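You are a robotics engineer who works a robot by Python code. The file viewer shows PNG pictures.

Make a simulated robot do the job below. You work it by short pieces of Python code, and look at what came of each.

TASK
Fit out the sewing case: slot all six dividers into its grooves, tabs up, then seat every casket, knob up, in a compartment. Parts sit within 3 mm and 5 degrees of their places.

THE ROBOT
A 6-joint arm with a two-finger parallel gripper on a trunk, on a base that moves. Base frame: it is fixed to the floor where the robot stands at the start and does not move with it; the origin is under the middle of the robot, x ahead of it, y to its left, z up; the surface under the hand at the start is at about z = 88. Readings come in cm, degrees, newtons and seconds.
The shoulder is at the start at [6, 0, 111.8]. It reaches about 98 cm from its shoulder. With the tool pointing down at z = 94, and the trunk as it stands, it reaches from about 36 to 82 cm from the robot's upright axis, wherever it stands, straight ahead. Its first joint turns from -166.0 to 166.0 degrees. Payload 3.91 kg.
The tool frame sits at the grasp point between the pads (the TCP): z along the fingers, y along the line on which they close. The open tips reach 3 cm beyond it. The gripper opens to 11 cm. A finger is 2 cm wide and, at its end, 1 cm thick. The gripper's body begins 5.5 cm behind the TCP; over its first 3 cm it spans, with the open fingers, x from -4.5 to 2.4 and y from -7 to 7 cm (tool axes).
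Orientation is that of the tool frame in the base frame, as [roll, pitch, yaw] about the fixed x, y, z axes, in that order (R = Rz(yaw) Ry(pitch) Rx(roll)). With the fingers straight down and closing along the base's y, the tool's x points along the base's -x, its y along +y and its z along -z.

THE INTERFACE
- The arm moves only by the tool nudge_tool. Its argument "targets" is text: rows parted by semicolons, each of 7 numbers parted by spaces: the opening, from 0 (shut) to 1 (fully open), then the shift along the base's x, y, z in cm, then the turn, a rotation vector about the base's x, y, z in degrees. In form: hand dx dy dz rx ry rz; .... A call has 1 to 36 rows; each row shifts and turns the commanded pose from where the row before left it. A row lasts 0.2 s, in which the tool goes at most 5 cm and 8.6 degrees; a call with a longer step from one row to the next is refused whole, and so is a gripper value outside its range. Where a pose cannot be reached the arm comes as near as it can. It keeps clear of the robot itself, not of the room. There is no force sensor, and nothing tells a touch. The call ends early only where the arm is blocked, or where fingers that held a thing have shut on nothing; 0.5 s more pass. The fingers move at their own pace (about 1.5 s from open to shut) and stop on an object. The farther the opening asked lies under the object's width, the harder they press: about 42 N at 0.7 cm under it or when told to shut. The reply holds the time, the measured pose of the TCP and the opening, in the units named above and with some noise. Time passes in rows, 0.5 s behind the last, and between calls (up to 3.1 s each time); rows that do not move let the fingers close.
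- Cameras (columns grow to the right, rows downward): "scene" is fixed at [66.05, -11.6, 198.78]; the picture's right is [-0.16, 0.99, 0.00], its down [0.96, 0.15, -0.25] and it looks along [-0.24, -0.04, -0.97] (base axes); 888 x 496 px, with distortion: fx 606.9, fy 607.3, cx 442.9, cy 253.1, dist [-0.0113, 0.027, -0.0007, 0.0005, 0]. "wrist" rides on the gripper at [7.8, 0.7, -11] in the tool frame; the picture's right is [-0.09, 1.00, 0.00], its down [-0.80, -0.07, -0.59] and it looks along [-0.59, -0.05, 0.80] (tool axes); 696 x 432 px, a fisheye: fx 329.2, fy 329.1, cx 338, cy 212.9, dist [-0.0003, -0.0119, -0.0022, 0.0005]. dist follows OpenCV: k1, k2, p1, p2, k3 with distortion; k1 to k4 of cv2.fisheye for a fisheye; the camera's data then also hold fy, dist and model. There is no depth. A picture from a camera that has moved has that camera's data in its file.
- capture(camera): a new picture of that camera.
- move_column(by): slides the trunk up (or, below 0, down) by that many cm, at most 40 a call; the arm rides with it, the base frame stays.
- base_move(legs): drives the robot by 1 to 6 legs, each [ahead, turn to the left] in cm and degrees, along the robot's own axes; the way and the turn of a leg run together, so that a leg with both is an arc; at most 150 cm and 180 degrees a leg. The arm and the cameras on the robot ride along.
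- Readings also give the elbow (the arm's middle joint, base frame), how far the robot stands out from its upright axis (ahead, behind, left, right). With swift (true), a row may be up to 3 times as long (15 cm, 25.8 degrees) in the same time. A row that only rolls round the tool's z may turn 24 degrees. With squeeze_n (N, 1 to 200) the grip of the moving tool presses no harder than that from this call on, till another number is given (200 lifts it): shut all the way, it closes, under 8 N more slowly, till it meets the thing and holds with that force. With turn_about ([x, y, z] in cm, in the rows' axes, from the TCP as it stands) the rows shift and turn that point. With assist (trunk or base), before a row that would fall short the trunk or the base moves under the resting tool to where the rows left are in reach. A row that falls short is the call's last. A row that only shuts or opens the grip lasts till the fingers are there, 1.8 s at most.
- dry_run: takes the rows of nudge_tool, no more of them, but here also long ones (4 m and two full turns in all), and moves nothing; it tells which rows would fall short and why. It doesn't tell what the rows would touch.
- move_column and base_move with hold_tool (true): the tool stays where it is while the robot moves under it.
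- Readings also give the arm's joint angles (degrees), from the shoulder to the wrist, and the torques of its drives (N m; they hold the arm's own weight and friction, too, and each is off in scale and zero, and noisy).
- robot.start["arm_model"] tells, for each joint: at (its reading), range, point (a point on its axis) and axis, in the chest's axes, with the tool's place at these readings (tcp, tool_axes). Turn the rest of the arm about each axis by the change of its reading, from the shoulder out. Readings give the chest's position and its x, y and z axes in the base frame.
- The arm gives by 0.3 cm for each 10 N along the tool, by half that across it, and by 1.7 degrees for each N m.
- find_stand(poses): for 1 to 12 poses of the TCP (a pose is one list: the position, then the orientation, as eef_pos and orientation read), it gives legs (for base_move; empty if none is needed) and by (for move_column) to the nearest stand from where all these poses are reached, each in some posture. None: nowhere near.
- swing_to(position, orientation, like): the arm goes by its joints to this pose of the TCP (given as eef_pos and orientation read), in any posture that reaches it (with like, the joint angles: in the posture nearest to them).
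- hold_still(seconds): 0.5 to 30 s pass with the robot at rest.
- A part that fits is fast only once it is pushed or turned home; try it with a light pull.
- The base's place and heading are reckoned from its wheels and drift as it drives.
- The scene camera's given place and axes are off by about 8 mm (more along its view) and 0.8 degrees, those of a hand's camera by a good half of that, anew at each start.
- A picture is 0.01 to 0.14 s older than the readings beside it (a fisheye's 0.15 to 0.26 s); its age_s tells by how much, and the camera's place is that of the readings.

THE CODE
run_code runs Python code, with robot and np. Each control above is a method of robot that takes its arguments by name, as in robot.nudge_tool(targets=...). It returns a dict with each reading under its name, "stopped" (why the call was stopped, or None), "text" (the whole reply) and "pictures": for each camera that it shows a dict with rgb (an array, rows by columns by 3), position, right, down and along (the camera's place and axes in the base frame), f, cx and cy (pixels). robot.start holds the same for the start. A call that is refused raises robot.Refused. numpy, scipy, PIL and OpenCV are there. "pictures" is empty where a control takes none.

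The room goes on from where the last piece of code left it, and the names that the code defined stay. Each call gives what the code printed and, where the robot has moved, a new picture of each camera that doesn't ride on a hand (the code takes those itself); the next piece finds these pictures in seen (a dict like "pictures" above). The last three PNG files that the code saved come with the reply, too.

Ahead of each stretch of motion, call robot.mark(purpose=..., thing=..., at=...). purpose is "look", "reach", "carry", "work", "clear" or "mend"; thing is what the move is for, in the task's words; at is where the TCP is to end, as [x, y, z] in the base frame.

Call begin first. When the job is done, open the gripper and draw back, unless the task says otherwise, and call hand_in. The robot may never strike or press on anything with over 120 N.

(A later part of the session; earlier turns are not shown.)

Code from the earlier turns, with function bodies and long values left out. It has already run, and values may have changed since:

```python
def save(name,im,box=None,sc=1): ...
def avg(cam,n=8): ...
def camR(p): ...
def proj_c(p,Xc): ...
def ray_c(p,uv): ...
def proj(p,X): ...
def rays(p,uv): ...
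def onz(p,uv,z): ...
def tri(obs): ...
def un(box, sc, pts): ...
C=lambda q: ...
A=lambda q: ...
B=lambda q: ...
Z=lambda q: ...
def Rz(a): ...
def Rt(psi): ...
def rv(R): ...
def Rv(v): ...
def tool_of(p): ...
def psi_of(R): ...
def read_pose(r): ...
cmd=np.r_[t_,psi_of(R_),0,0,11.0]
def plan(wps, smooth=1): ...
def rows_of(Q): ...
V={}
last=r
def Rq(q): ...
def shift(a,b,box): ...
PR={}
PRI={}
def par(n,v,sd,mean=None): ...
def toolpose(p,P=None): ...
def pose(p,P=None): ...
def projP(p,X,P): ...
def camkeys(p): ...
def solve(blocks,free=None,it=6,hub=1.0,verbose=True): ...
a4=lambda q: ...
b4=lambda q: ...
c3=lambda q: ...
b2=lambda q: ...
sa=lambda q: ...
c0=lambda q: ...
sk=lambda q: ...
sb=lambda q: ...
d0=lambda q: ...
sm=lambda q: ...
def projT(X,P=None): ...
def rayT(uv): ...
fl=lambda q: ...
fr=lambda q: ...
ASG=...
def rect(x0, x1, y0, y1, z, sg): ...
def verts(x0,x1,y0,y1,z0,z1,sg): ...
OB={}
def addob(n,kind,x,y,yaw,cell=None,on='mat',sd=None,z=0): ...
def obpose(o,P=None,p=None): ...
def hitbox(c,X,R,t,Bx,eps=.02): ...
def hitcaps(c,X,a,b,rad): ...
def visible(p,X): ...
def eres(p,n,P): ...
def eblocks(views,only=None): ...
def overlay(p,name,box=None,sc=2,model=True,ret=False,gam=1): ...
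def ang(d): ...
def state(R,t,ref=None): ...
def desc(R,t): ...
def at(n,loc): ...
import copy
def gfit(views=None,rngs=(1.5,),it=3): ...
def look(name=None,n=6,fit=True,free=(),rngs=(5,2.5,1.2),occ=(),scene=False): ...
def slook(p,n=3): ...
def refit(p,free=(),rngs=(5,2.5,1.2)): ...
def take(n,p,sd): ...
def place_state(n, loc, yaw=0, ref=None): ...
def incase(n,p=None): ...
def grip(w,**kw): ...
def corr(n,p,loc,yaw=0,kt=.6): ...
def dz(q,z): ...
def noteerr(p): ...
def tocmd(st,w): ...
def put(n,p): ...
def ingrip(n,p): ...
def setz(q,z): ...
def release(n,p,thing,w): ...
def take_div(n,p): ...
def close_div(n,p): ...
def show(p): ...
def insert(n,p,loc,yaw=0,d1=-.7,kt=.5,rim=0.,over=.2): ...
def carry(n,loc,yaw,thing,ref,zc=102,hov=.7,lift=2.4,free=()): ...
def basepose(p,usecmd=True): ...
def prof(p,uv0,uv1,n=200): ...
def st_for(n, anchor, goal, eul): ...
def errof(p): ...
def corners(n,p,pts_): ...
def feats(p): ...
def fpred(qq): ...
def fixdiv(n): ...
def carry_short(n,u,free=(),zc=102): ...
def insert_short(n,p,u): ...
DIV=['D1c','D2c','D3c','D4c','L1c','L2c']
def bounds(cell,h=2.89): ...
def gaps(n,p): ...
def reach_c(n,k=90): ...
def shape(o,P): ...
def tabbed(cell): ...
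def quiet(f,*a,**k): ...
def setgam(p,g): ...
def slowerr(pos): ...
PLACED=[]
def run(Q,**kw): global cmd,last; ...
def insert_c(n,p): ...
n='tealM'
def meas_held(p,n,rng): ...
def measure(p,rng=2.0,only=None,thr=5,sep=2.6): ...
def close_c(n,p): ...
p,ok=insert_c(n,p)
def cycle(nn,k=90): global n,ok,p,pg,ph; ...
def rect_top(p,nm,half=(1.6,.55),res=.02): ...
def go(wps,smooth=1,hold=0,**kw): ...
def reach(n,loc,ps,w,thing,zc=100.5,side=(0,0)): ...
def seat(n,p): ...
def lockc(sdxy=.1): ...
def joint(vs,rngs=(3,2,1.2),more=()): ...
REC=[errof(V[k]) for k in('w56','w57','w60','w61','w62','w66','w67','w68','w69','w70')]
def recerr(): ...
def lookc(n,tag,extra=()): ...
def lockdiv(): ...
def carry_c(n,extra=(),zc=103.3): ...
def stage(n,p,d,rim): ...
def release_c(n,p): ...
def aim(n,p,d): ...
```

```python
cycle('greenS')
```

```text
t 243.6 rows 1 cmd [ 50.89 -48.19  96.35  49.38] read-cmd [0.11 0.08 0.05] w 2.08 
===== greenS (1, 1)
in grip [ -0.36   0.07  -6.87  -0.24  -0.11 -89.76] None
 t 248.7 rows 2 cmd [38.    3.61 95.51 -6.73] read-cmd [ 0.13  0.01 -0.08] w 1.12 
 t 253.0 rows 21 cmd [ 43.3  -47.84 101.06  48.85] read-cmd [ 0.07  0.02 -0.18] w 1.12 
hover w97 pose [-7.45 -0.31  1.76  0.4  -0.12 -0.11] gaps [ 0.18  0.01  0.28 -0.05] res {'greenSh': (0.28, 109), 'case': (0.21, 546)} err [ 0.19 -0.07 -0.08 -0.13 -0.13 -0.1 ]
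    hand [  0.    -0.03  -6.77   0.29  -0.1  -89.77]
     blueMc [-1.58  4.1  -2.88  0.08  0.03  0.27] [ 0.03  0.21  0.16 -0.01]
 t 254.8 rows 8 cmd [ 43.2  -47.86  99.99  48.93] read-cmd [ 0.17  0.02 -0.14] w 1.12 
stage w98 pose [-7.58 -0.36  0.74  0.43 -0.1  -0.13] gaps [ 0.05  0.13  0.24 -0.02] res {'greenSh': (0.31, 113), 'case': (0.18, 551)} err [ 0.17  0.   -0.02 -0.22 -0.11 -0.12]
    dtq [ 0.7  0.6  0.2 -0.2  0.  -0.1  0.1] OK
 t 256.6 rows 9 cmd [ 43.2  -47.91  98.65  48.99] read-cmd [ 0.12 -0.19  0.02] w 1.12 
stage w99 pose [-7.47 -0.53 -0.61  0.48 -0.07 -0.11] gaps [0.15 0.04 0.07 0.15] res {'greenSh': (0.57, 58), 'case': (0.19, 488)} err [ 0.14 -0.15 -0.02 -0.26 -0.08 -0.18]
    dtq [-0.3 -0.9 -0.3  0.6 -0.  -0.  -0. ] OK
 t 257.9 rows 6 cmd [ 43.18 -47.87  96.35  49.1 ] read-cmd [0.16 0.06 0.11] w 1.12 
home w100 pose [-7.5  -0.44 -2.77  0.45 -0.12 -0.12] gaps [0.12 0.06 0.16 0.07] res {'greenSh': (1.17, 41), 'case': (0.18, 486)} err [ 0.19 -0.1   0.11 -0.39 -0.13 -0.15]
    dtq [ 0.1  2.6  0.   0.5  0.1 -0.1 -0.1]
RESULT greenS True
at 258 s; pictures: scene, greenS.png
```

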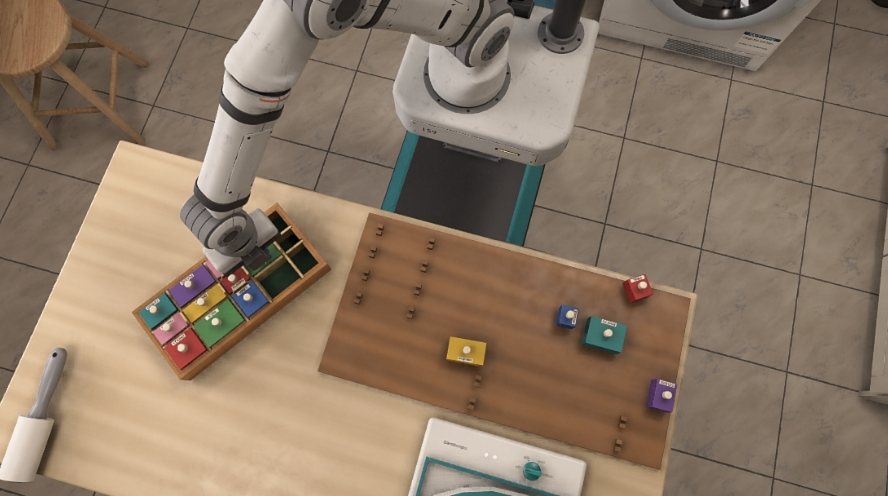

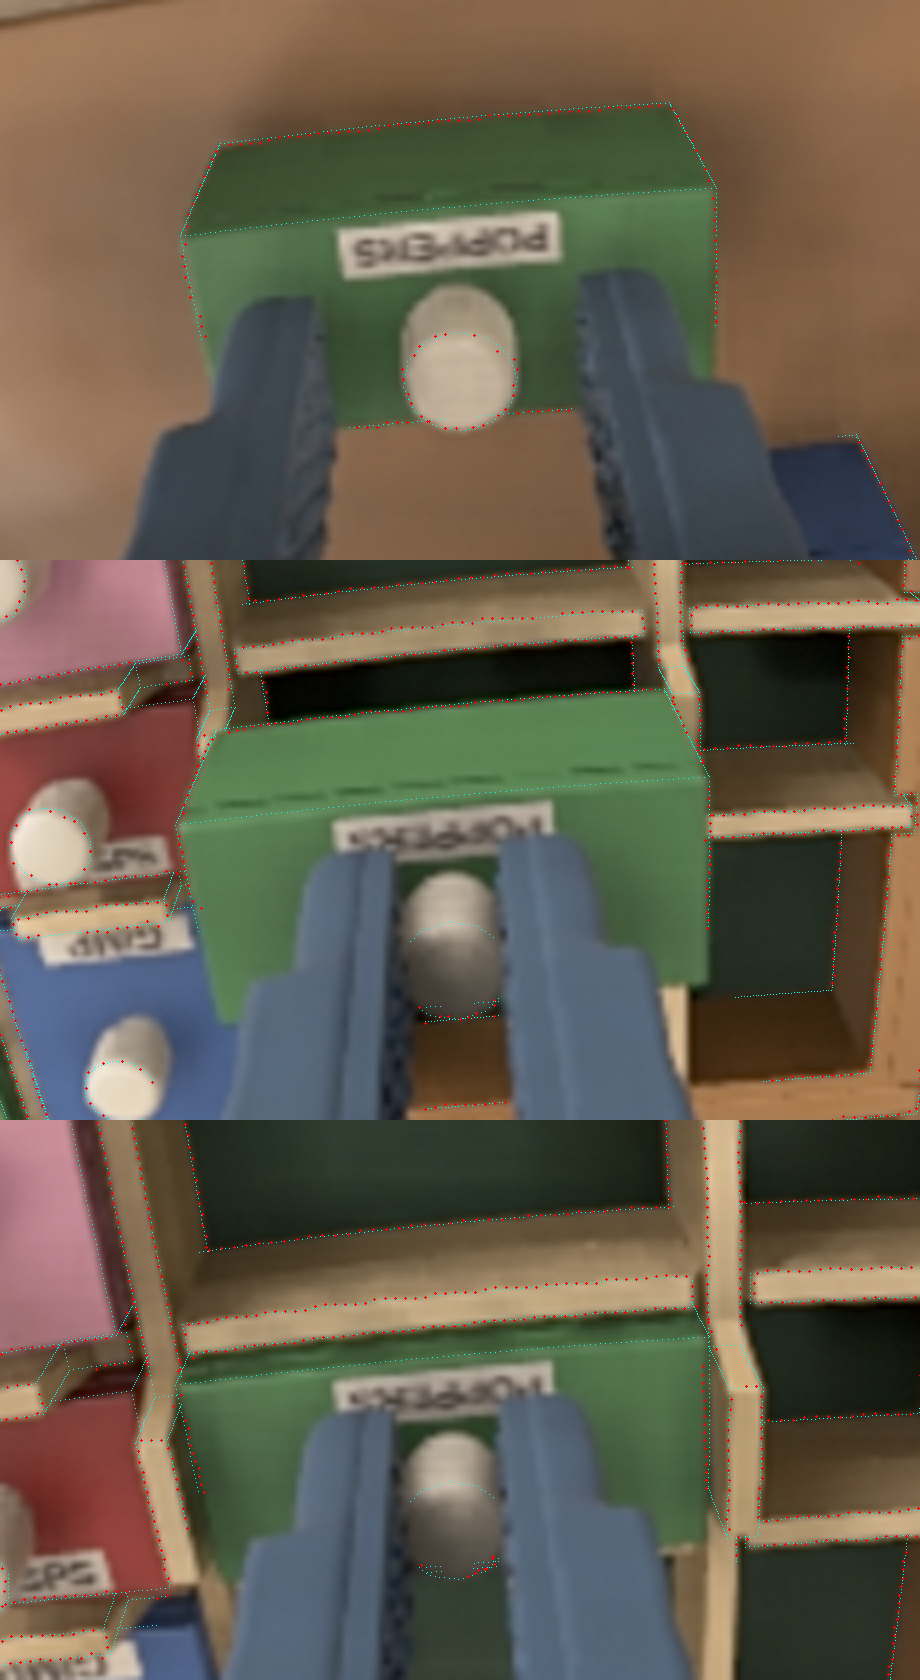

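```python
def recerr():
    w=.6**np.arange(len(REC))[::-1]; return w@np.array(REC)/w.sum()
cycle('yellowM')
```

```text
t 258.5 rows 1 cmd [ 43.18 -47.87  96.35  49.1 ] read-cmd [0.17 0.13 0.07] w 2.1 
===== yellowM (1, 0)
in grip [ -0.27  -0.23  -6.97  -0.08   0.25 -90.08] None
 t 263.1 rows 2 cmd [53.85 -9.39 95.51 -0.89] read-cmd [0.13 0.04 0.07] w 1.1 
 t 267.0 rows 19 cmd [ 40.71 -50.7   99.93  49.24] read-cmd [ 0.13  0.19 -0.13] w 1.1 
hover w102 pose [-7.62 -4.29  0.5   0.68 -0.06 -0.03] gaps [ 0.01  0.18  0.3  -0.11] res {'yellowMh': (0.42, 133), 'case': (0.27, 441)} err [ 0.17  0.05 -0.05  0.09 -0.07 -0.38]
    hand [ -0.21  -0.01  -6.92   0.35   0.18 -90.29]
     greenSc [-7.45 -0.36 -2.89  0.01  0.02 -0.17] [ 0.18  0.01  0.24 -0.02]
 t 268.7 rows 8 cmd [ 40.65 -50.86  98.83  49.35] read-cmd [ 0.06  0.   -0.01] w 1.1 
stage w103 pose [-7.41 -4.56 -0.51  0.67  0.01 -0.23] gaps [0.22 0.01 0.02 0.15] res {'yellowMh': (0.55, 75), 'case': (0.27, 388)} err [ 0.22 -0.14  0.04 -0.23  0.   -0.38]
    dtq [ 0.5 -1.   0.3 -0.  -0.  -0.1 -0. ] OK
 t 270.0 rows 6 cmd [ 40.62 -50.78  96.44  49.59] read-cmd [0.09 0.08 0.19] w 1.1 
home w104 pose [-7.56 -4.46 -2.7   0.68 -0.1   0.27] gaps [0.07 0.14 0.12 0.05] res {'yellowMh': (0.44, 66), 'case': (0.3, 416)} err [ 0.19 -0.04  0.24  0.04 -0.11 -0.38]
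    dtq [-0.6 -0.6 -0.1  0.3 -0.   0.2  0.1]
RESULT yellowM True
at 270 s; pictures: scene, yellowM.png
```

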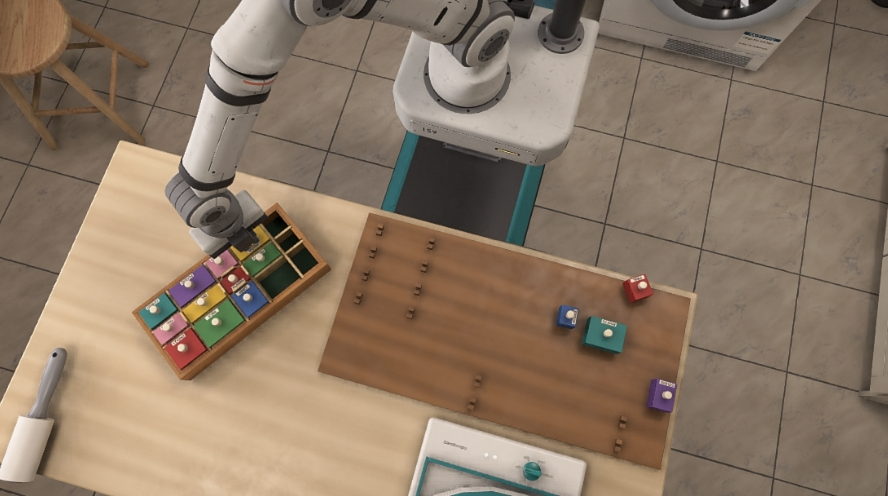

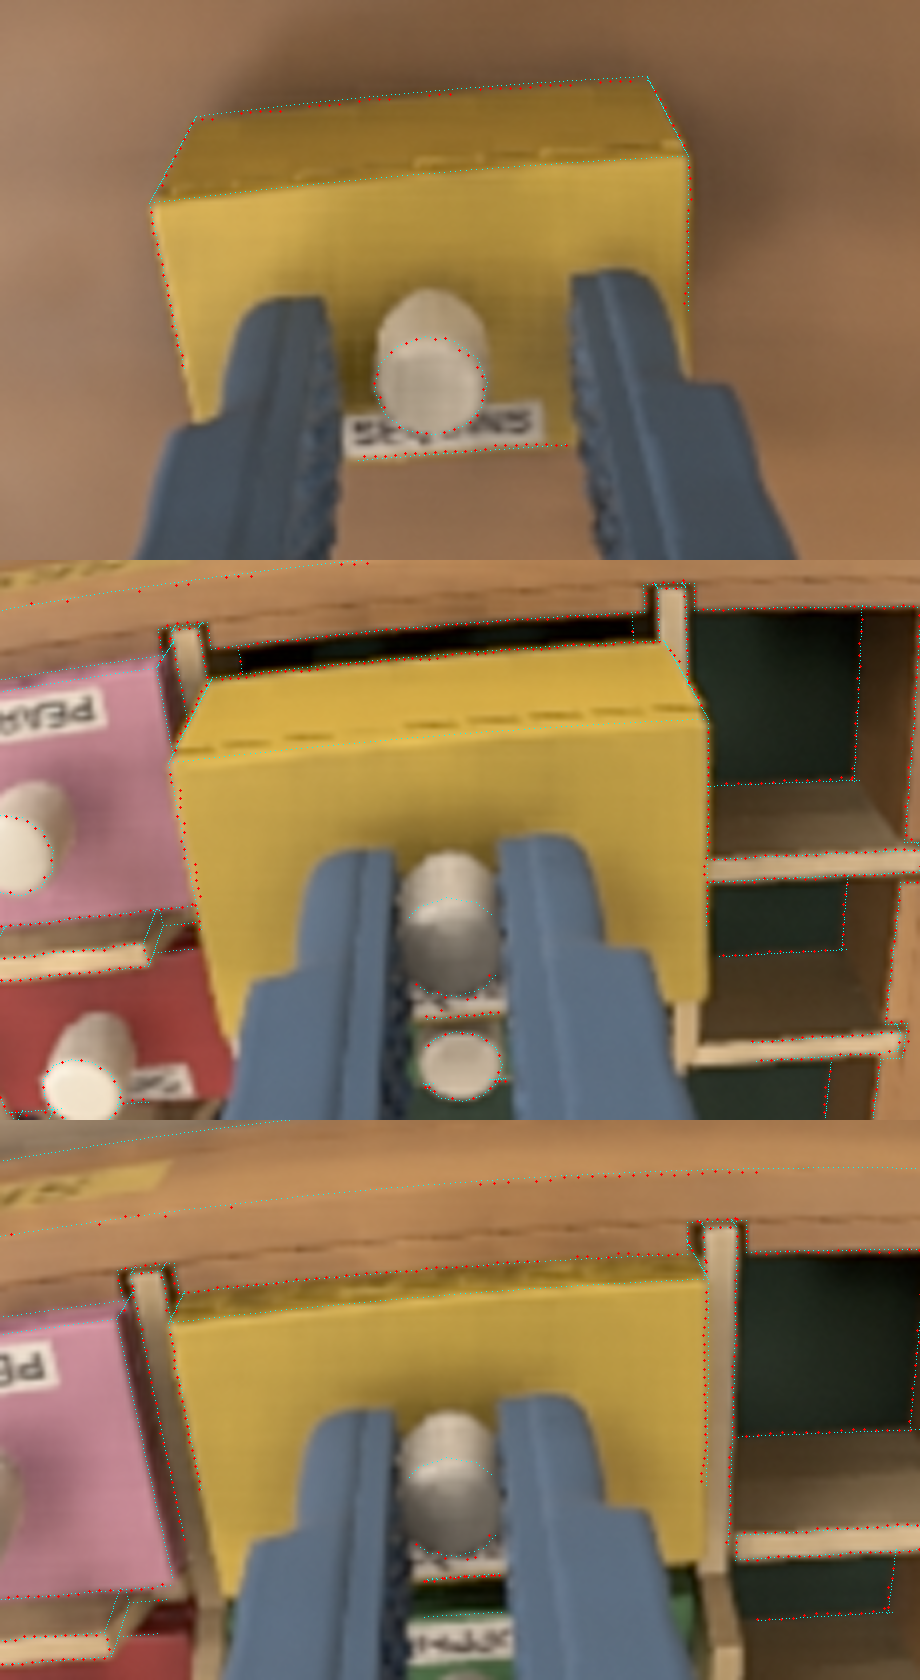

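```python
cycle('tealL')
```

```text
t 270.8 rows 1 cmd [ 40.62 -50.78  96.44  49.59] read-cmd [0.09 0.12 0.16] w 2.1 
===== tealL (1, 2)
in grip [ -0.12  -0.16  -6.78   0.11   0.12 -90.03] None
 t 276.4 rows 2 cmd [47.13 14.41 95.51 -6.59] read-cmd [ 0.14  0.18 -0.12] w 1.1 
 t 281.4 rows 24 cmd [ 46.21 -44.4   99.73  49.17] read-cmd [ 0.1  -0.06 -0.1 ] w 1.1 
hover w106 pose [-7.44  4.02  0.49  0.42  0.07 -0.24] gaps [0.18 0.03 0.08 0.07] res {'tealLh': (0.21, 143), 'case': (0.24, 404)} err [ 0.3  -0.09 -0.02 -0.02  0.05 -0.23]
    hand [ -0.18  -0.01  -6.76   0.59   0.1  -90.32]
     yellowMc [-7.56 -4.48 -2.89  0.01 -0.    0.33] [0.07 0.14 0.1  0.08]
 t 283.4 rows 7 cmd [ 46.19 -44.35  98.64  49.45] read-cmd [ 0.28 -0.02 -0.08] w 1.1 
stage w107 pose [-7.46  4.01 -0.65  0.46  0.07 -0.21] gaps [0.16 0.06 0.07 0.09] res {'tealLh': (0.44, 86), 'case': (0.23, 397)} err [ 0.28 -0.13 -0.07 -0.27  0.05 -0.27]
    dtq [-0.2 -0.1  0.  -0.4 -0.   0.2  0. ] OK
 t 284.7 rows 6 cmd [ 46.16 -44.32  96.39  49.66] read-cmd [0.2  0.2  0.07] w 1.1 
home w108 pose [-7.58  4.04 -2.67  0.43  0.11  0.26] gaps [0.04 0.18 0.09 0.05] res {'tealLh': (0.31, 75), 'case': (0.21, 406)} err [ 0.25 -0.06  0.17 -0.01  0.09 -0.24]
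    dtq [-0.2  0.5 -0.6  1.   0.2 -0.3 -0. ]
RESULT tealL True
at 285 s; pictures: scene, tealL.png
```

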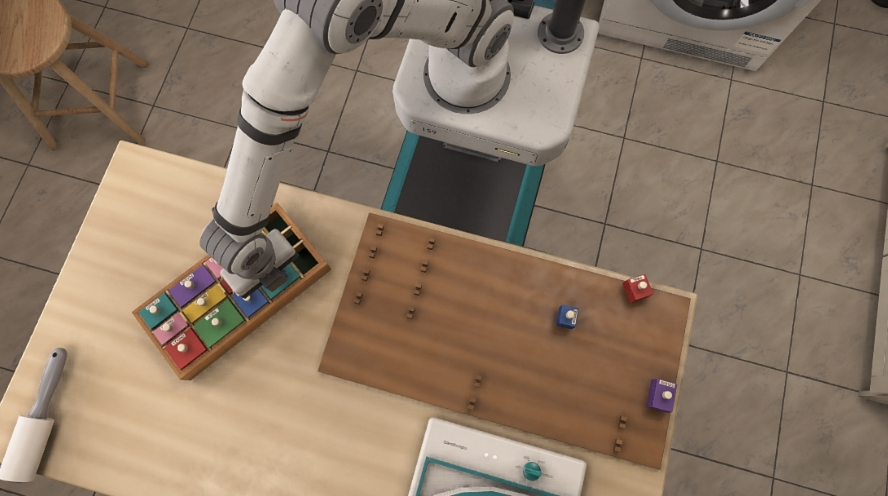

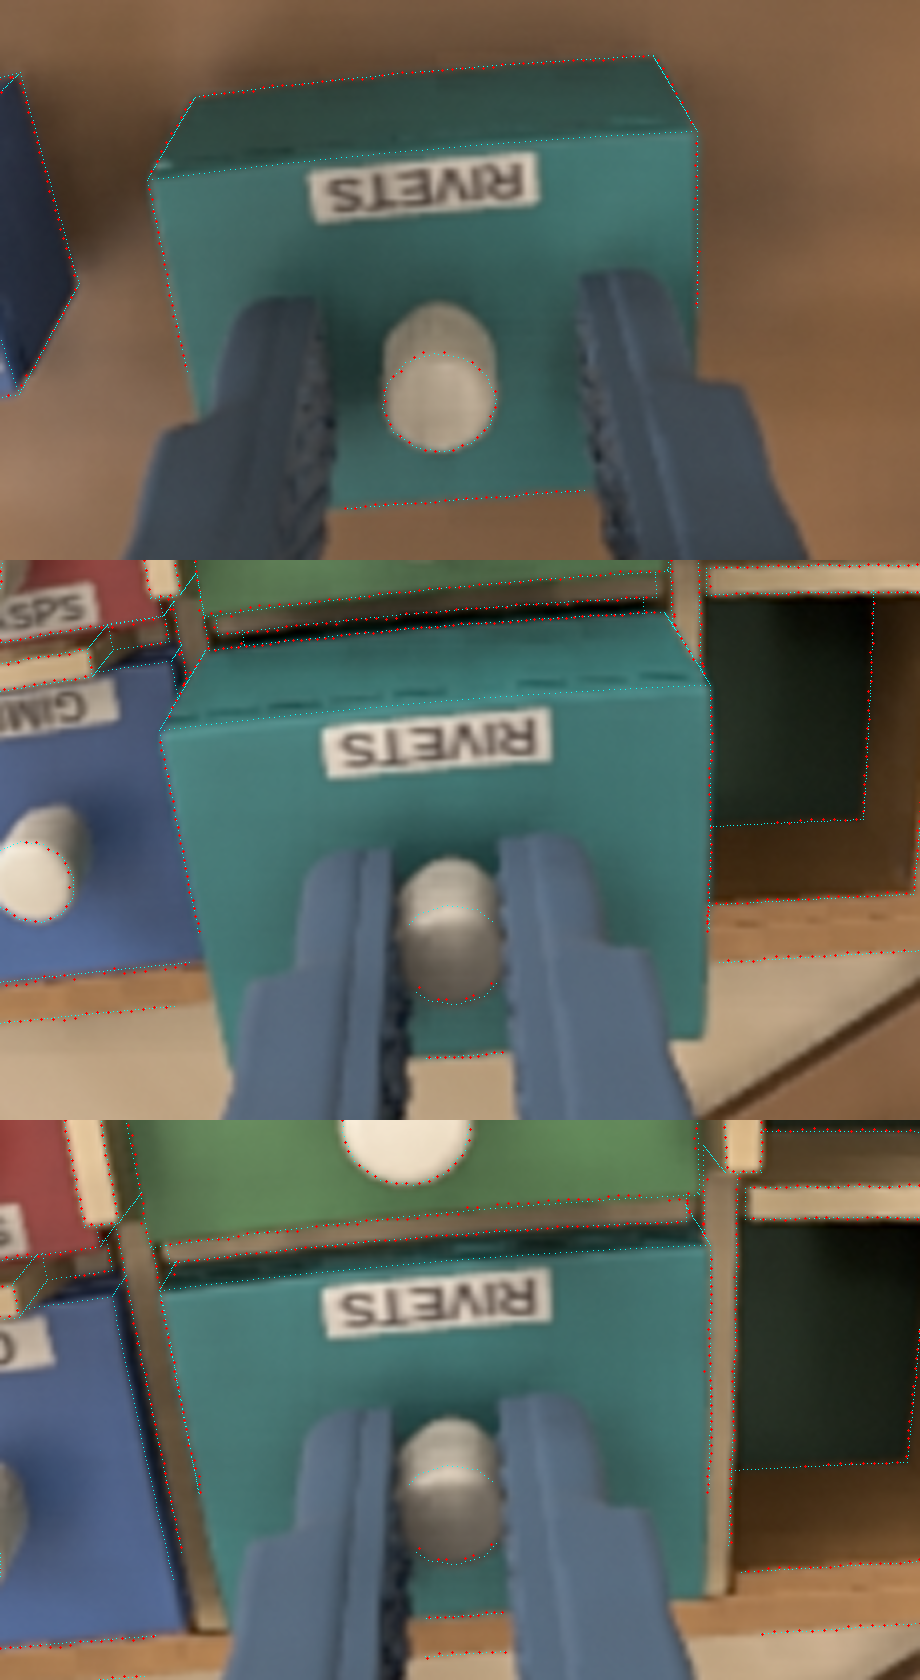

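```python
HSD=np.array([.12,.03,.05,.25,.25,1.5]); ZC=-2.88
cycle('blueS',0)
```

```text
t 285.5 rows 1 cmd [ 46.16 -44.32  96.39  49.66] read-cmd [0.21 0.2  0.03] w 2.1 
===== blueS (0, 1)
in grip [-0.31 -0.13 -6.95  0.32  0.03  0.01] None
 t 290.3 rows 2 cmd [44.61  7.59 95.51 -3.84] read-cmd [0.23 0.15 0.05] w 1.11 
 t 294.6 rows 21 cmd [ 39.   -44.25 101.23 -40.86] read-cmd [0.12 0.11 0.02] w 1.1 
hover w110 pose [-13.07  -0.34   1.82   0.31  -0.26   0.36] gaps [ 0.01  0.12  0.27 -0.02] res {'blueSh': (0.36, 67), 'case': (0.23, 330)} err [ 0.25  0.07 -0.03 -0.03  0.15 -0.34]
    hand [ 0.05 -0.02 -6.92  0.49 -0.16  0.31]
     tealLc [-7.61  4.05 -2.9  -0.1  -0.02  0.34] [-0.    0.23  0.1   0.03]
 t 296.4 rows 8 cmd [ 38.92 -44.31 100.09 -41.17] read-cmd [0.32 0.21 0.06] w 1.1 
stage w111 pose [-13.03  -0.33   0.74   0.37  -0.26  -0.1 ] gaps [ 0.06  0.08  0.29 -0.04] res {'blueSh': (0.32, 68), 'case': (0.21, 330)} err [ 0.37  0.1   0.02 -0.17  0.22 -0.34]
    dtq [ 0.2 -0.5 -0.2  0.8 -0.1 -0.1  0.1] OK
 t 298.2 rows 9 cmd [ 38.86 -44.39  98.75 -41.09] read-cmd [ 0.15 -0.04 -0.03] w 1.1 
stage w112 pose [-13.06  -0.54  -0.53   0.41  -0.22  -0.08] gaps [0.02 0.12 0.09 0.17] res {'blueSh': (0.68, 42), 'case': (0.25, 337)} err [ 0.26  0.04  0.09 -0.23  0.25 -0.29]
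    dtq [-0.5 -0.4  0.5 -0.3 -0.   0.   0. ] OK
 t 299.5 rows 6 cmd [ 38.9  -44.39  96.32 -41.01] read-cmd [0.29 0.14 0.31] w 1.1 
home w113 pose [-13.05  -0.48  -2.85   0.44  -0.33  -0.02] gaps [0.03 0.12 0.15 0.12] res {'blueSh': (1.07, 25), 'case': (0.3, 339)} err [ 0.25  0.09  0.21 -0.25  0.28 -0.41]
    dtq [ 1.1  1.9 -0.2  1.8  0.  -0.  -0. ]
RESULT blueS True
at 300 s; pictures: scene, blueS.png
```

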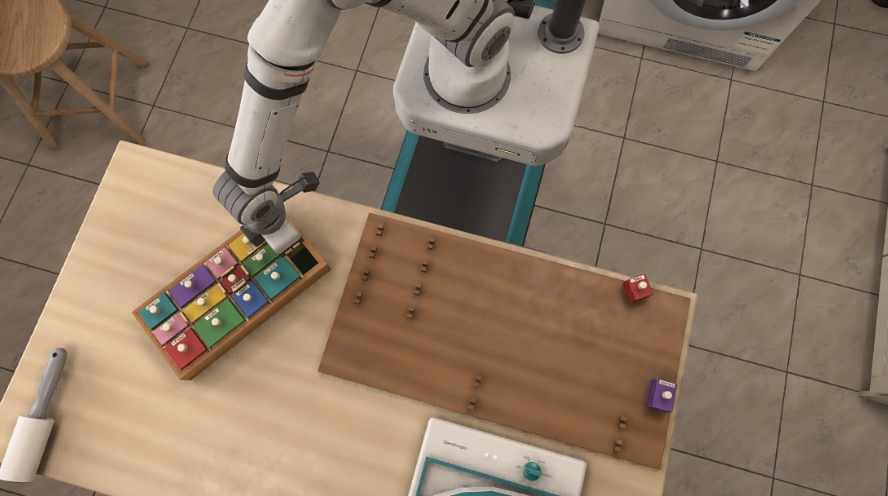

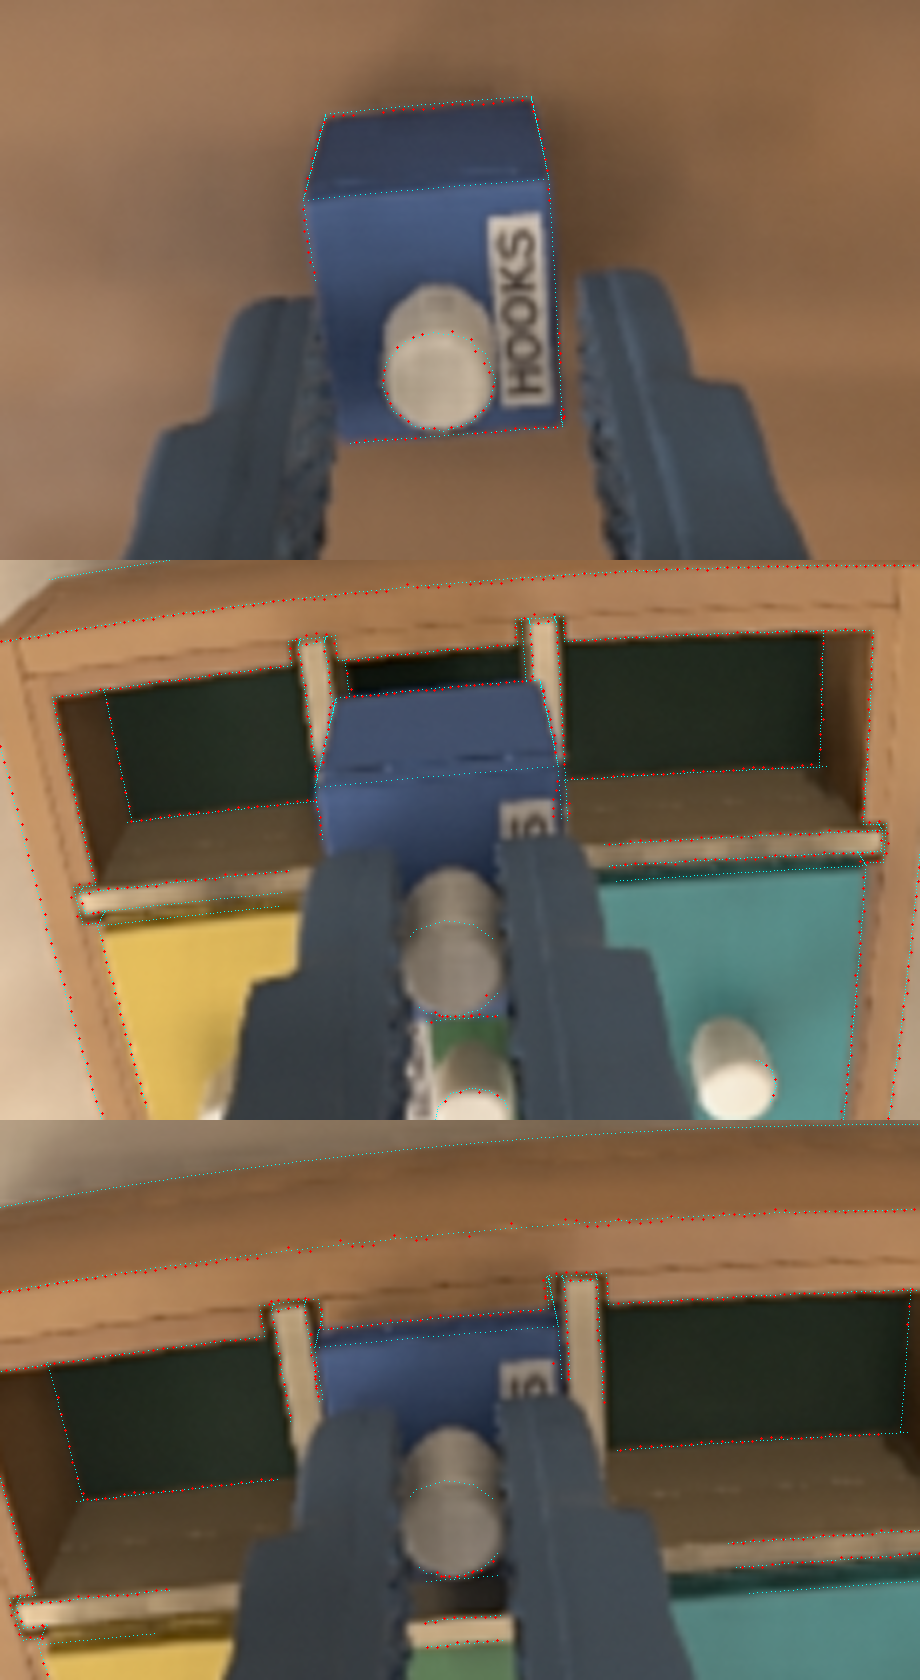

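```python
def stage(n,p,d,rim):
    tg,c=aim(n,p,d); z0=incase(n+'h',p)[2]
    if c>.12 and z0>rim+.3:
        r=go([(dz(tg,min(z0-.1,rim+.25)-d),.3)],hold=1); p=lookc(n,'near')
        tg,c=aim(n,p,d); z0=incase(n+'h',p)[2]
    tq0=np.array(last['joint torques'])
    a=dz(tg,min(z0-.05,rim+.35)-d); a[2]=min(a[2],cmd[2]-.03)
    r=go([(a,.15 if c>.1 else .3),(tg,.36)],hold=1)
    p=lookc(n,'stage'); e=incase(n+'h',p); dt=np.array(r['joint torques'])-tq0
    ok=not r['stopped'] and e[2]<rim-.33 and dt[1]<2.0 and dt[3]<2.0 and abs(dt[0])<2.5
    print('    dtq',np.round(dt,1),'OK' if ok else 'NOT ENTERED')
    if ok: REC.append(errof(p))
    return p,ok
cycle('redS')
```

```text
t 300.3 rows 1 cmd [ 38.9  -44.39  96.32 -41.01] read-cmd [ 0.12  0.12 -0.02] w 2.13 
===== redS (0, 0)
in grip [ -0.33   0.26  -6.98   0.01  -0.03 -90.09] None
 t 306.1 rows 2 cmd [37.34 19.83 95.51 26.7 ] read-cmd [ 0.25 -0.02  0.08] w 1.12 
 t 311.1 rows 24 cmd [ 36.29 -47.46  99.9   49.25] read-cmd [ 0.34 -0.09 -0.02] w 1.12 
hover w115 pose [-12.79  -4.51   0.48   0.07  -0.3   -0.11] gaps [ 0.29 -0.14  0.09  0.09] res {'redSh': (0.21, 75), 'case': (0.3, 312)} err [ 0.33 -0.17 -0.05 -0.22 -0.2  -0.27]
    hand [  0.13  -0.02  -6.91   0.1    0.05 -90.07]
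     blueSc [-13.04  -0.45  -2.89  -0.02   0.    -0.02] [0.04 0.13 0.15 0.07]
 t 312.0 rows 4 cmd [ 36.15 -47.39  99.67  49.34] read-cmd [ 0.22 -0.08  0.01] w 1.12 
near w116 pose [-12.96  -4.55   0.27   0.04  -0.28   0.33] gaps [0.11 0.02 0.04 0.15] res {'redSh': (0.37, 75), 'case': (0.27, 294)} err [ 0.32 -0.16 -0.02  0.12 -0.18 -0.24]
 t 313.5 rows 7 cmd [ 36.15 -47.36  98.79  49.11] read-cmd [ 0.27  0.08 -0.1 ] w 1.12 
stage w117 pose [-13.04  -4.49  -0.58   0.07  -0.24  -0.19] gaps [0.04 0.11 0.11 0.09] res {'redSh': (0.31, 47), 'case': (0.28, 275)} err [ 0.29 -0.1  -0.   -0.16 -0.14 -0.27]
    dtq [ 0.1 -0.1  0.1  0.1  0.1 -0.1 -0.1] OK
 t 314.8 rows 6 cmd [ 36.16 -47.38  96.41  49.3 ] read-cmd [0.21 0.07 0.11] w 1.12 
home w118 pose [-13.04  -4.53  -2.83   0.2   -0.36  -0.23] gaps [0.04 0.11 0.06 0.12] res {'redSh': (0.44, 29), 'case': (0.29, 328)} err [ 0.24 -0.12  0.13 -0.39 -0.26 -0.4 ]
    dtq [ 0.7  0.6 -0.   0.5 -0.4  0.5  0.1]
RESULT redS True
at 315 s; pictures: scene, redS.png
```

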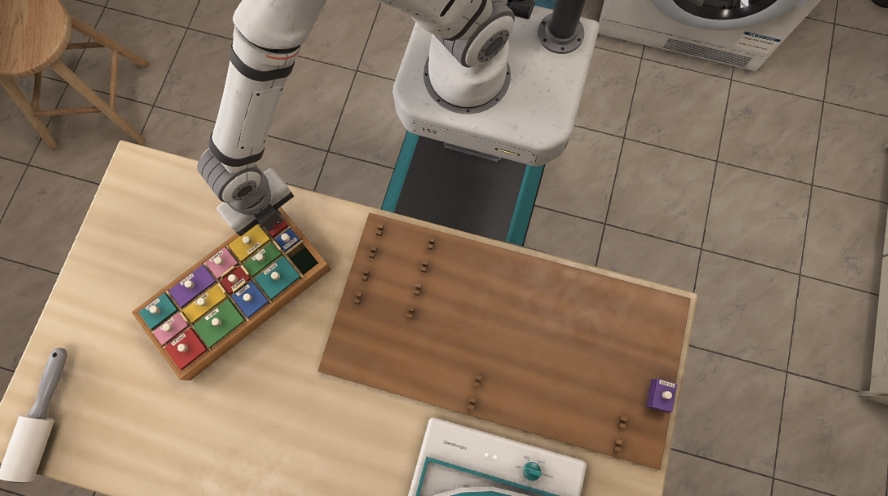

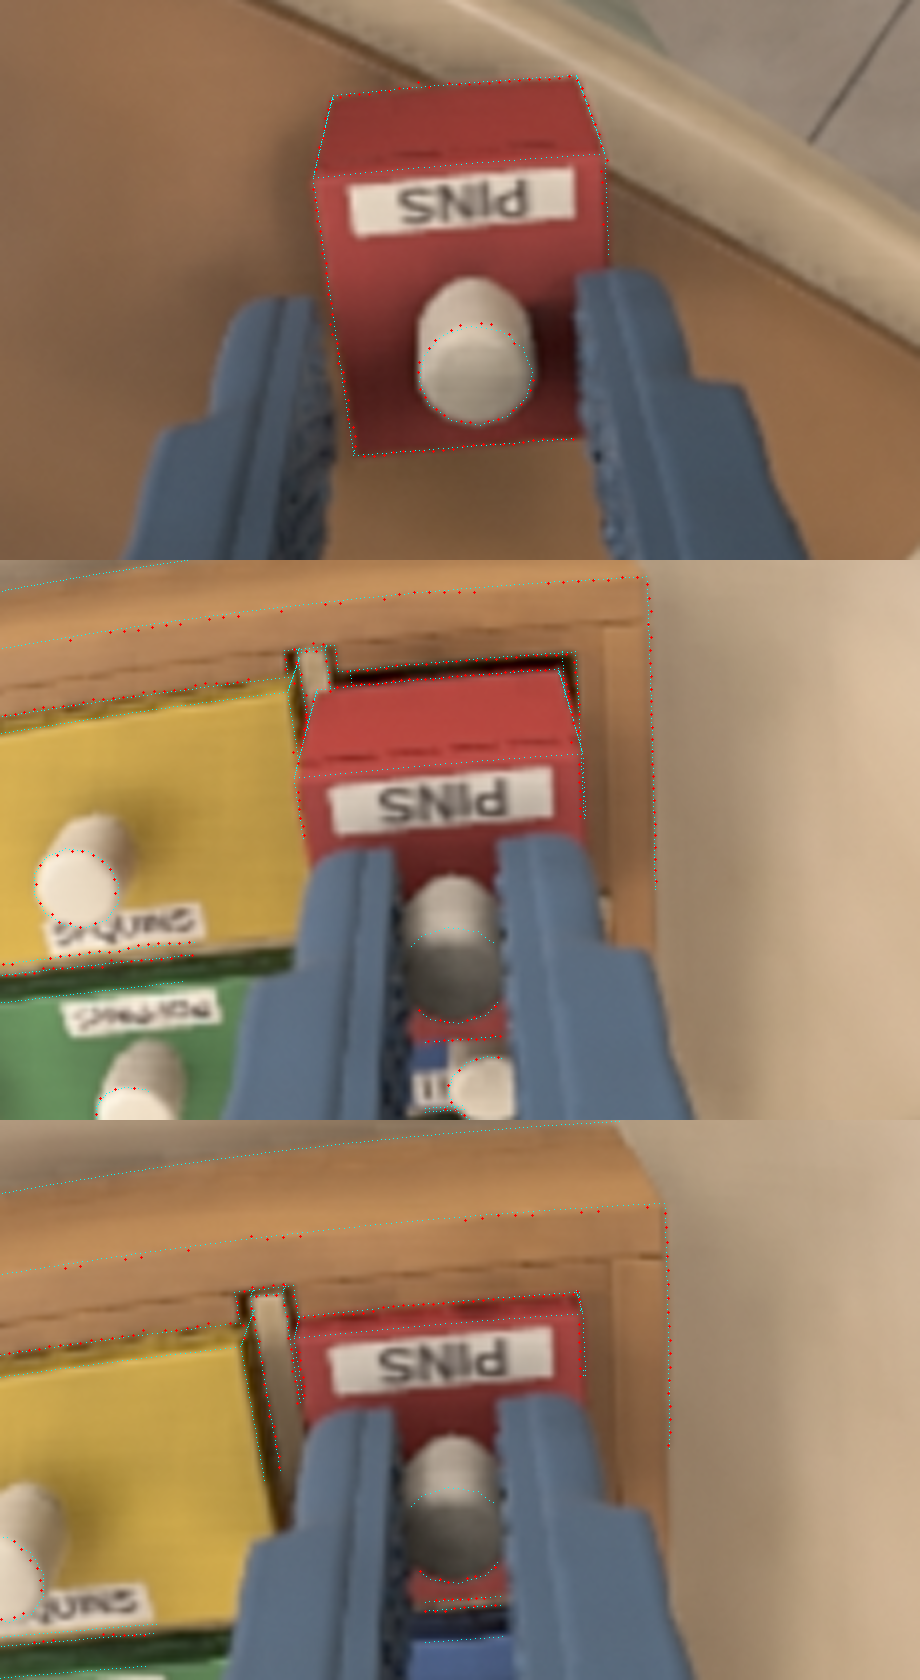

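```python
cycle('purpleM')
```

```text
t 315.6 rows 1 cmd [ 36.16 -47.38  96.41  49.3 ] read-cmd [0.21 0.07 0.08] w 2.1 
===== purpleM (0, 2)
in grip [ -0.18  -0.24  -6.84  -0.12  -0.1  -90.  ] None
 t 321.6 rows 2 cmd [55.97 25.11 95.51 -6.51] read-cmd [-0.05  0.16 -0.06] w 1.1 
 t 326.7 rows 25 cmd [ 41.99 -40.77  99.79  49.12] read-cmd [0.23 0.14 0.04] w 1.1 
hover w120 pose [-13.05   4.04   0.46   0.1    0.25  -0.13] gaps [0.03 0.12 0.1  0.07] res {'purpleMh': (0.27, 86), 'case': (0.25, 269)} err [ 0.24 -0.08 -0.02 -0.03 -0.03 -0.19]
    hand [ -0.14  -0.03  -6.85   0.06   0.08 -90.15]
     redSc [-13.03  -4.54  -2.89   0.     0.    -0.26] [0.05 0.1  0.05 0.14]
 t 328.3 rows 7 cmd [ 41.99 -40.81  98.73  49.28] read-cmd [0.22 0.01 0.03] w 1.1 
stage w121 pose [-13.04   3.99  -0.54   0.14   0.25  -0.09] gaps [0.04 0.13 0.08 0.11] res {'purpleMh': (0.32, 57), 'case': (0.31, 257)} err [ 0.21 -0.08  0.04 -0.15 -0.03 -0.23]
    dtq [ 0.4  0.4 -0.2 -0.1  0.1  0.1  0. ] OK
 t 329.6 rows 6 cmd [ 42.02 -40.82  96.31  49.37] read-cmd [0.26 0.05 0.13] w 1.1 
home w122 pose [-12.88   4.01  -2.88   0.14   0.28  -0.09] gaps [ 0.2  -0.    0.16  0.09] res {'purpleMh': (0.56, 47), 'case': (0.21, 250)} err [ 0.32 -0.16  0.12 -0.24  0.   -0.23]
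    dtq [-0.4  1.1  0.2  2.3  0.2 -0.1 -0.2]
RESULT purpleM True
at 330 s; pictures: scene, purpleM.png
```

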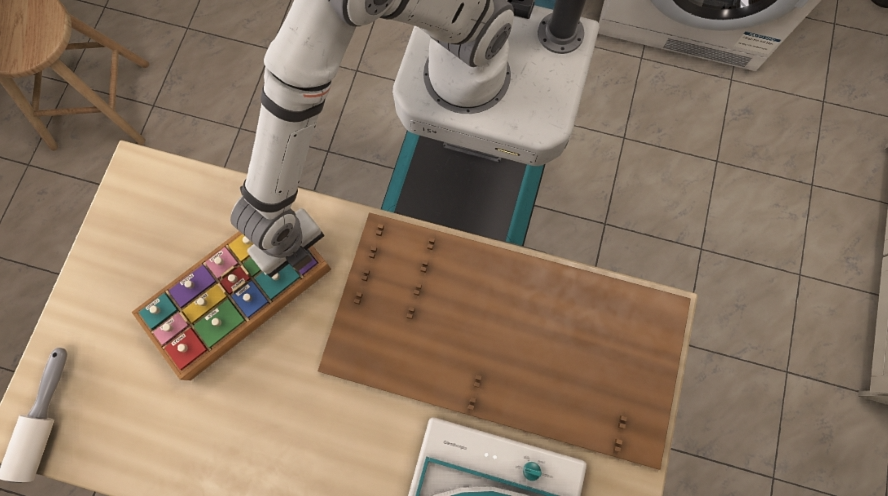

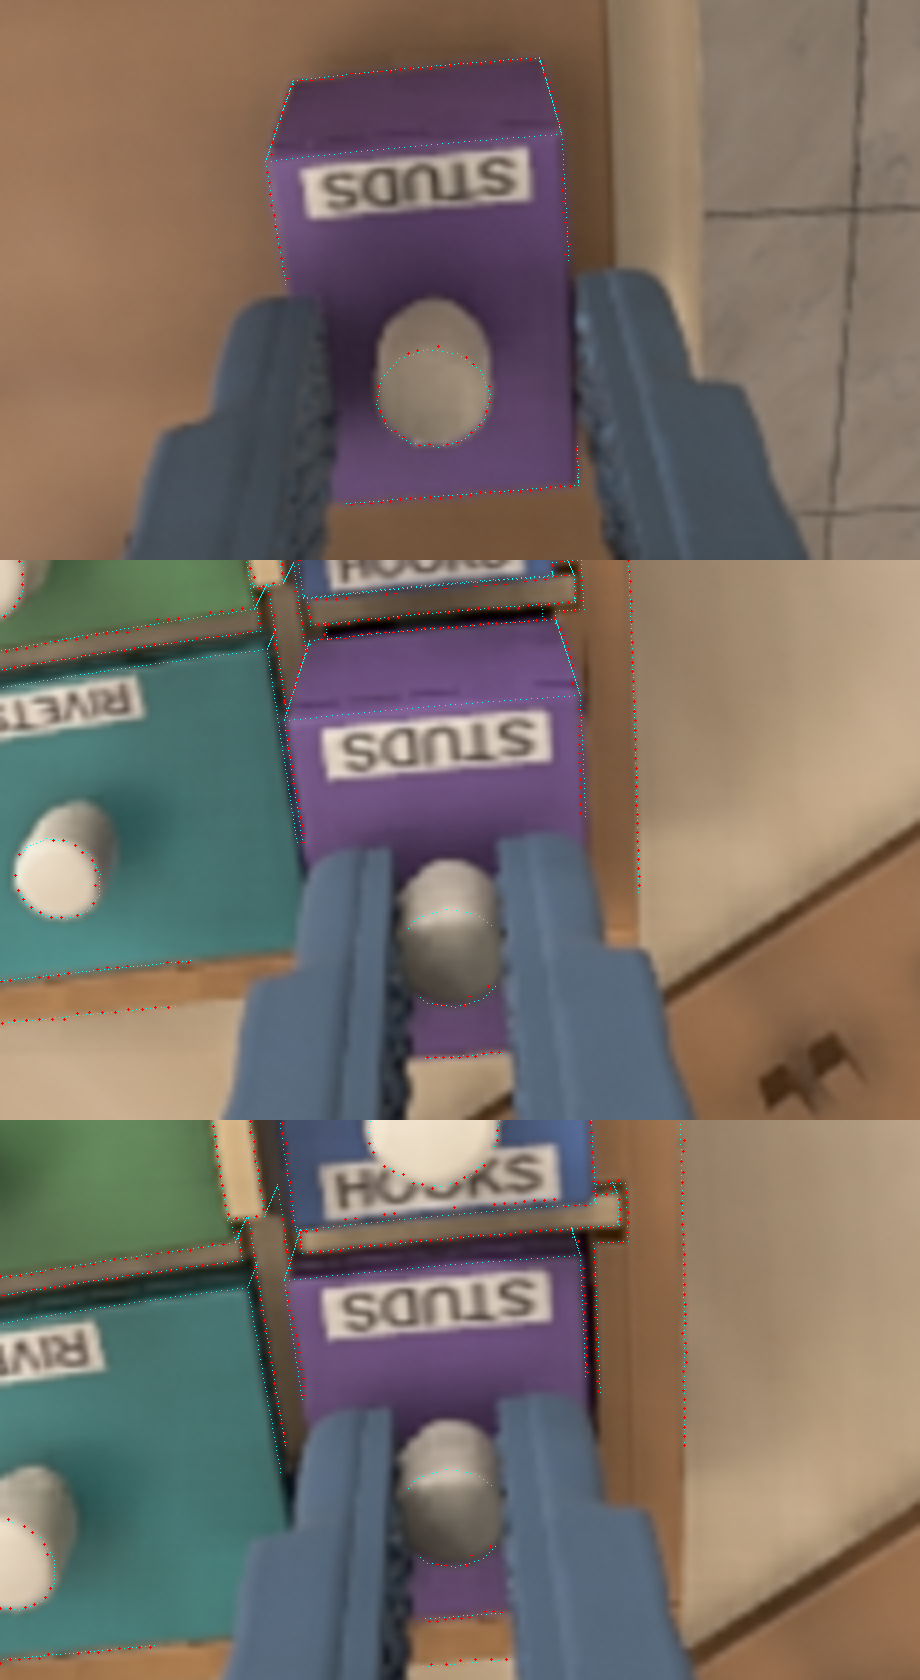

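```python
release_c(n,p)
end=cmd.copy(); end[:3]=[40.3,-47.7,113]; end[6]=11
robot.mark(purpose='clear',thing='sewing case',at=end[:3].tolist())
r=go([(setz(cmd,101),2.4),(end,3.5)],hold=2)
pf=look(n=8,rngs=(5,2.5,1.2)); qf=slook(pf,8)
overlay(pf,'a.png',(30,0,470,220),3.2,model=False); overlay(qf,'b.png',(120,190,345,390),5.5,model=False)
keepPR=copy.deepcopy(PR); keepPRI=copy.deepcopy(PRI)
c0=PR['o_case'].copy(); measure(qf,2); solve(eblocks([qf['name']],only=['case']),free=['o_case']); print('case moved',PR['o_case']-c0); PR['o_case'][:]=c0
for k in DIV+PLACED: PRI['o_'+k]=(PR['o_'+k].copy(),np.array([.3,.3,.4,1.5,1.5,2]))
vs=[pf['name'],qf['name']]
for rng in(2,1.2):
    for v in vs: measure(V[v],rng)
    sd=solve(eblocks(vs),free=['v_'+pf['name'],'o_case']+['o_'+k for k in DIV+PLACED],it=5)
us=[-15,-11,-4,1,9,15]; vv=[-6.75,-2.25,1.25,6.75]
for k,nom in zip(DIV,[(-11,0,90),(-4,0,90),(1,0,90),(9,0,90),(0,-2.25,0),(0,1.25,0)]): print(k,np.round(incase(k)-[nom[0],nom[1],-2.9,0,0,nom[2]],2),np.round(sd['o_'+k][:3],2))
for k in PLACED:
    i,j=OB[k]['cell']; print(k,np.round(incase(k)-[(us[i]+us[i+1])/2,(vv[j]+vv[j+1])/2,-2.9,0,0,0],2),np.round(sd['o_'+k][:3],2))
```

```text
t 330.6 rows 1 cmd [ 42.02 -40.82  96.31  49.37] read-cmd [0.28 0.16 0.16] w 2.09 
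 t 332.7 rows 10 cmd [ 40.3  -47.7  113.    49.37] read-cmd [ 0.18 -0.02 -0.07] w 10.95 
n 1267 med|r| 0.351 step 0.0014
w123 cam-cmd [ 0.18  0.15 -0.1  -0.16 -0.03  0.12] fit-cmd [ 0.26  0.04 -0.04 -0.2  -0.16  0.33] sd [0.02 0.02 0.01 0.05 0.05 0.02]
n 311 med|r| 0.131 step 0.0013
case moved [-0.014  0.015  0.     0.     0.    -0.041]
n 2201 med|r| 0.278 step 0.1437
n 2252 med|r| 0.258 step 0.0463
D1c [ 0.01  0.02  0.    0.33 -0.08  0.14] [0.05 0.05 0.06]
D2c [-0.02  0.    0.01  0.74 -0.14  0.04] [0.06 0.06 0.07]
D3c [ 0.04  0.04  0.04 -0.48  0.11 -0.24] [0.04 0.03 0.05]
D4c [ 0.04  0.04 -0.01  0.1  -0.64  0.43] [0.04 0.05 0.05]
L1c [0.02 0.04 0.02 0.34 0.22 0.14] [0.02 0.02 0.03]
L2c [0.02 0.03 0.01 0.43 0.1  0.16] [0.03 0.03 0.03]
purpleLc [-0.03  0.1   0.09  0.5  -0.25  0.09] [0.06 0.05 0.04]
tealMc [0.   0.03 0.16 1.03 0.65 0.03] [0.03 0.03 0.03]
redLc [0.06 0.07 0.11 0.77 0.05 0.29] [0.03 0.03 0.03]
pinkSc [ 0.13 -0.04  0.    0.08  0.13 -0.04] [0.05 0.04 0.04]
greenLc [ 0.16  0.12  0.1   0.43 -0.65  0.26] [0.04 0.04 0.03]
yellowLc [0.02 0.1  0.05 0.54 0.08 0.06] [0.05 0.04 0.04]
pinkMc [ 0.01 -0.07  0.07  0.19  0.42  0.08] [0.03 0.03 0.03]
redMc [-0.05 -0.02  0.08 -0.78  0.59 -0.06] [0.05 0.03 0.04]
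blueMc [-0.04  0.17  0.07  1.21  0.17  0.36] [0.03 0.03 0.03]
greenSc [ 0.15  0.2   0.07  1.46 -1.04  2.1 ] [0.06 0.07 0.05]
yellowMc [-0.01 -0.09  0.08 -0.93  0.15  0.63] [0.03 0.03 0.03]
tealLc [-0.03  0.11  0.04  0.65  0.06 -0.21] [0.03 0.03 0.04]
blueSc [-0.13 -0.07 -0.02 -0.71  0.87  0.76] [0.04 0.05 0.05]
redSc [ 0.05  0.05  0.08  1.19 -0.98  0.51] [0.03 0.03 0.04]
purpleMc [-0.01  0.13  0.03  1.03  1.33  0.5 ] [0.04 0.04 0.04]
at 333 s; pictures: scene, a.png, b.png
```

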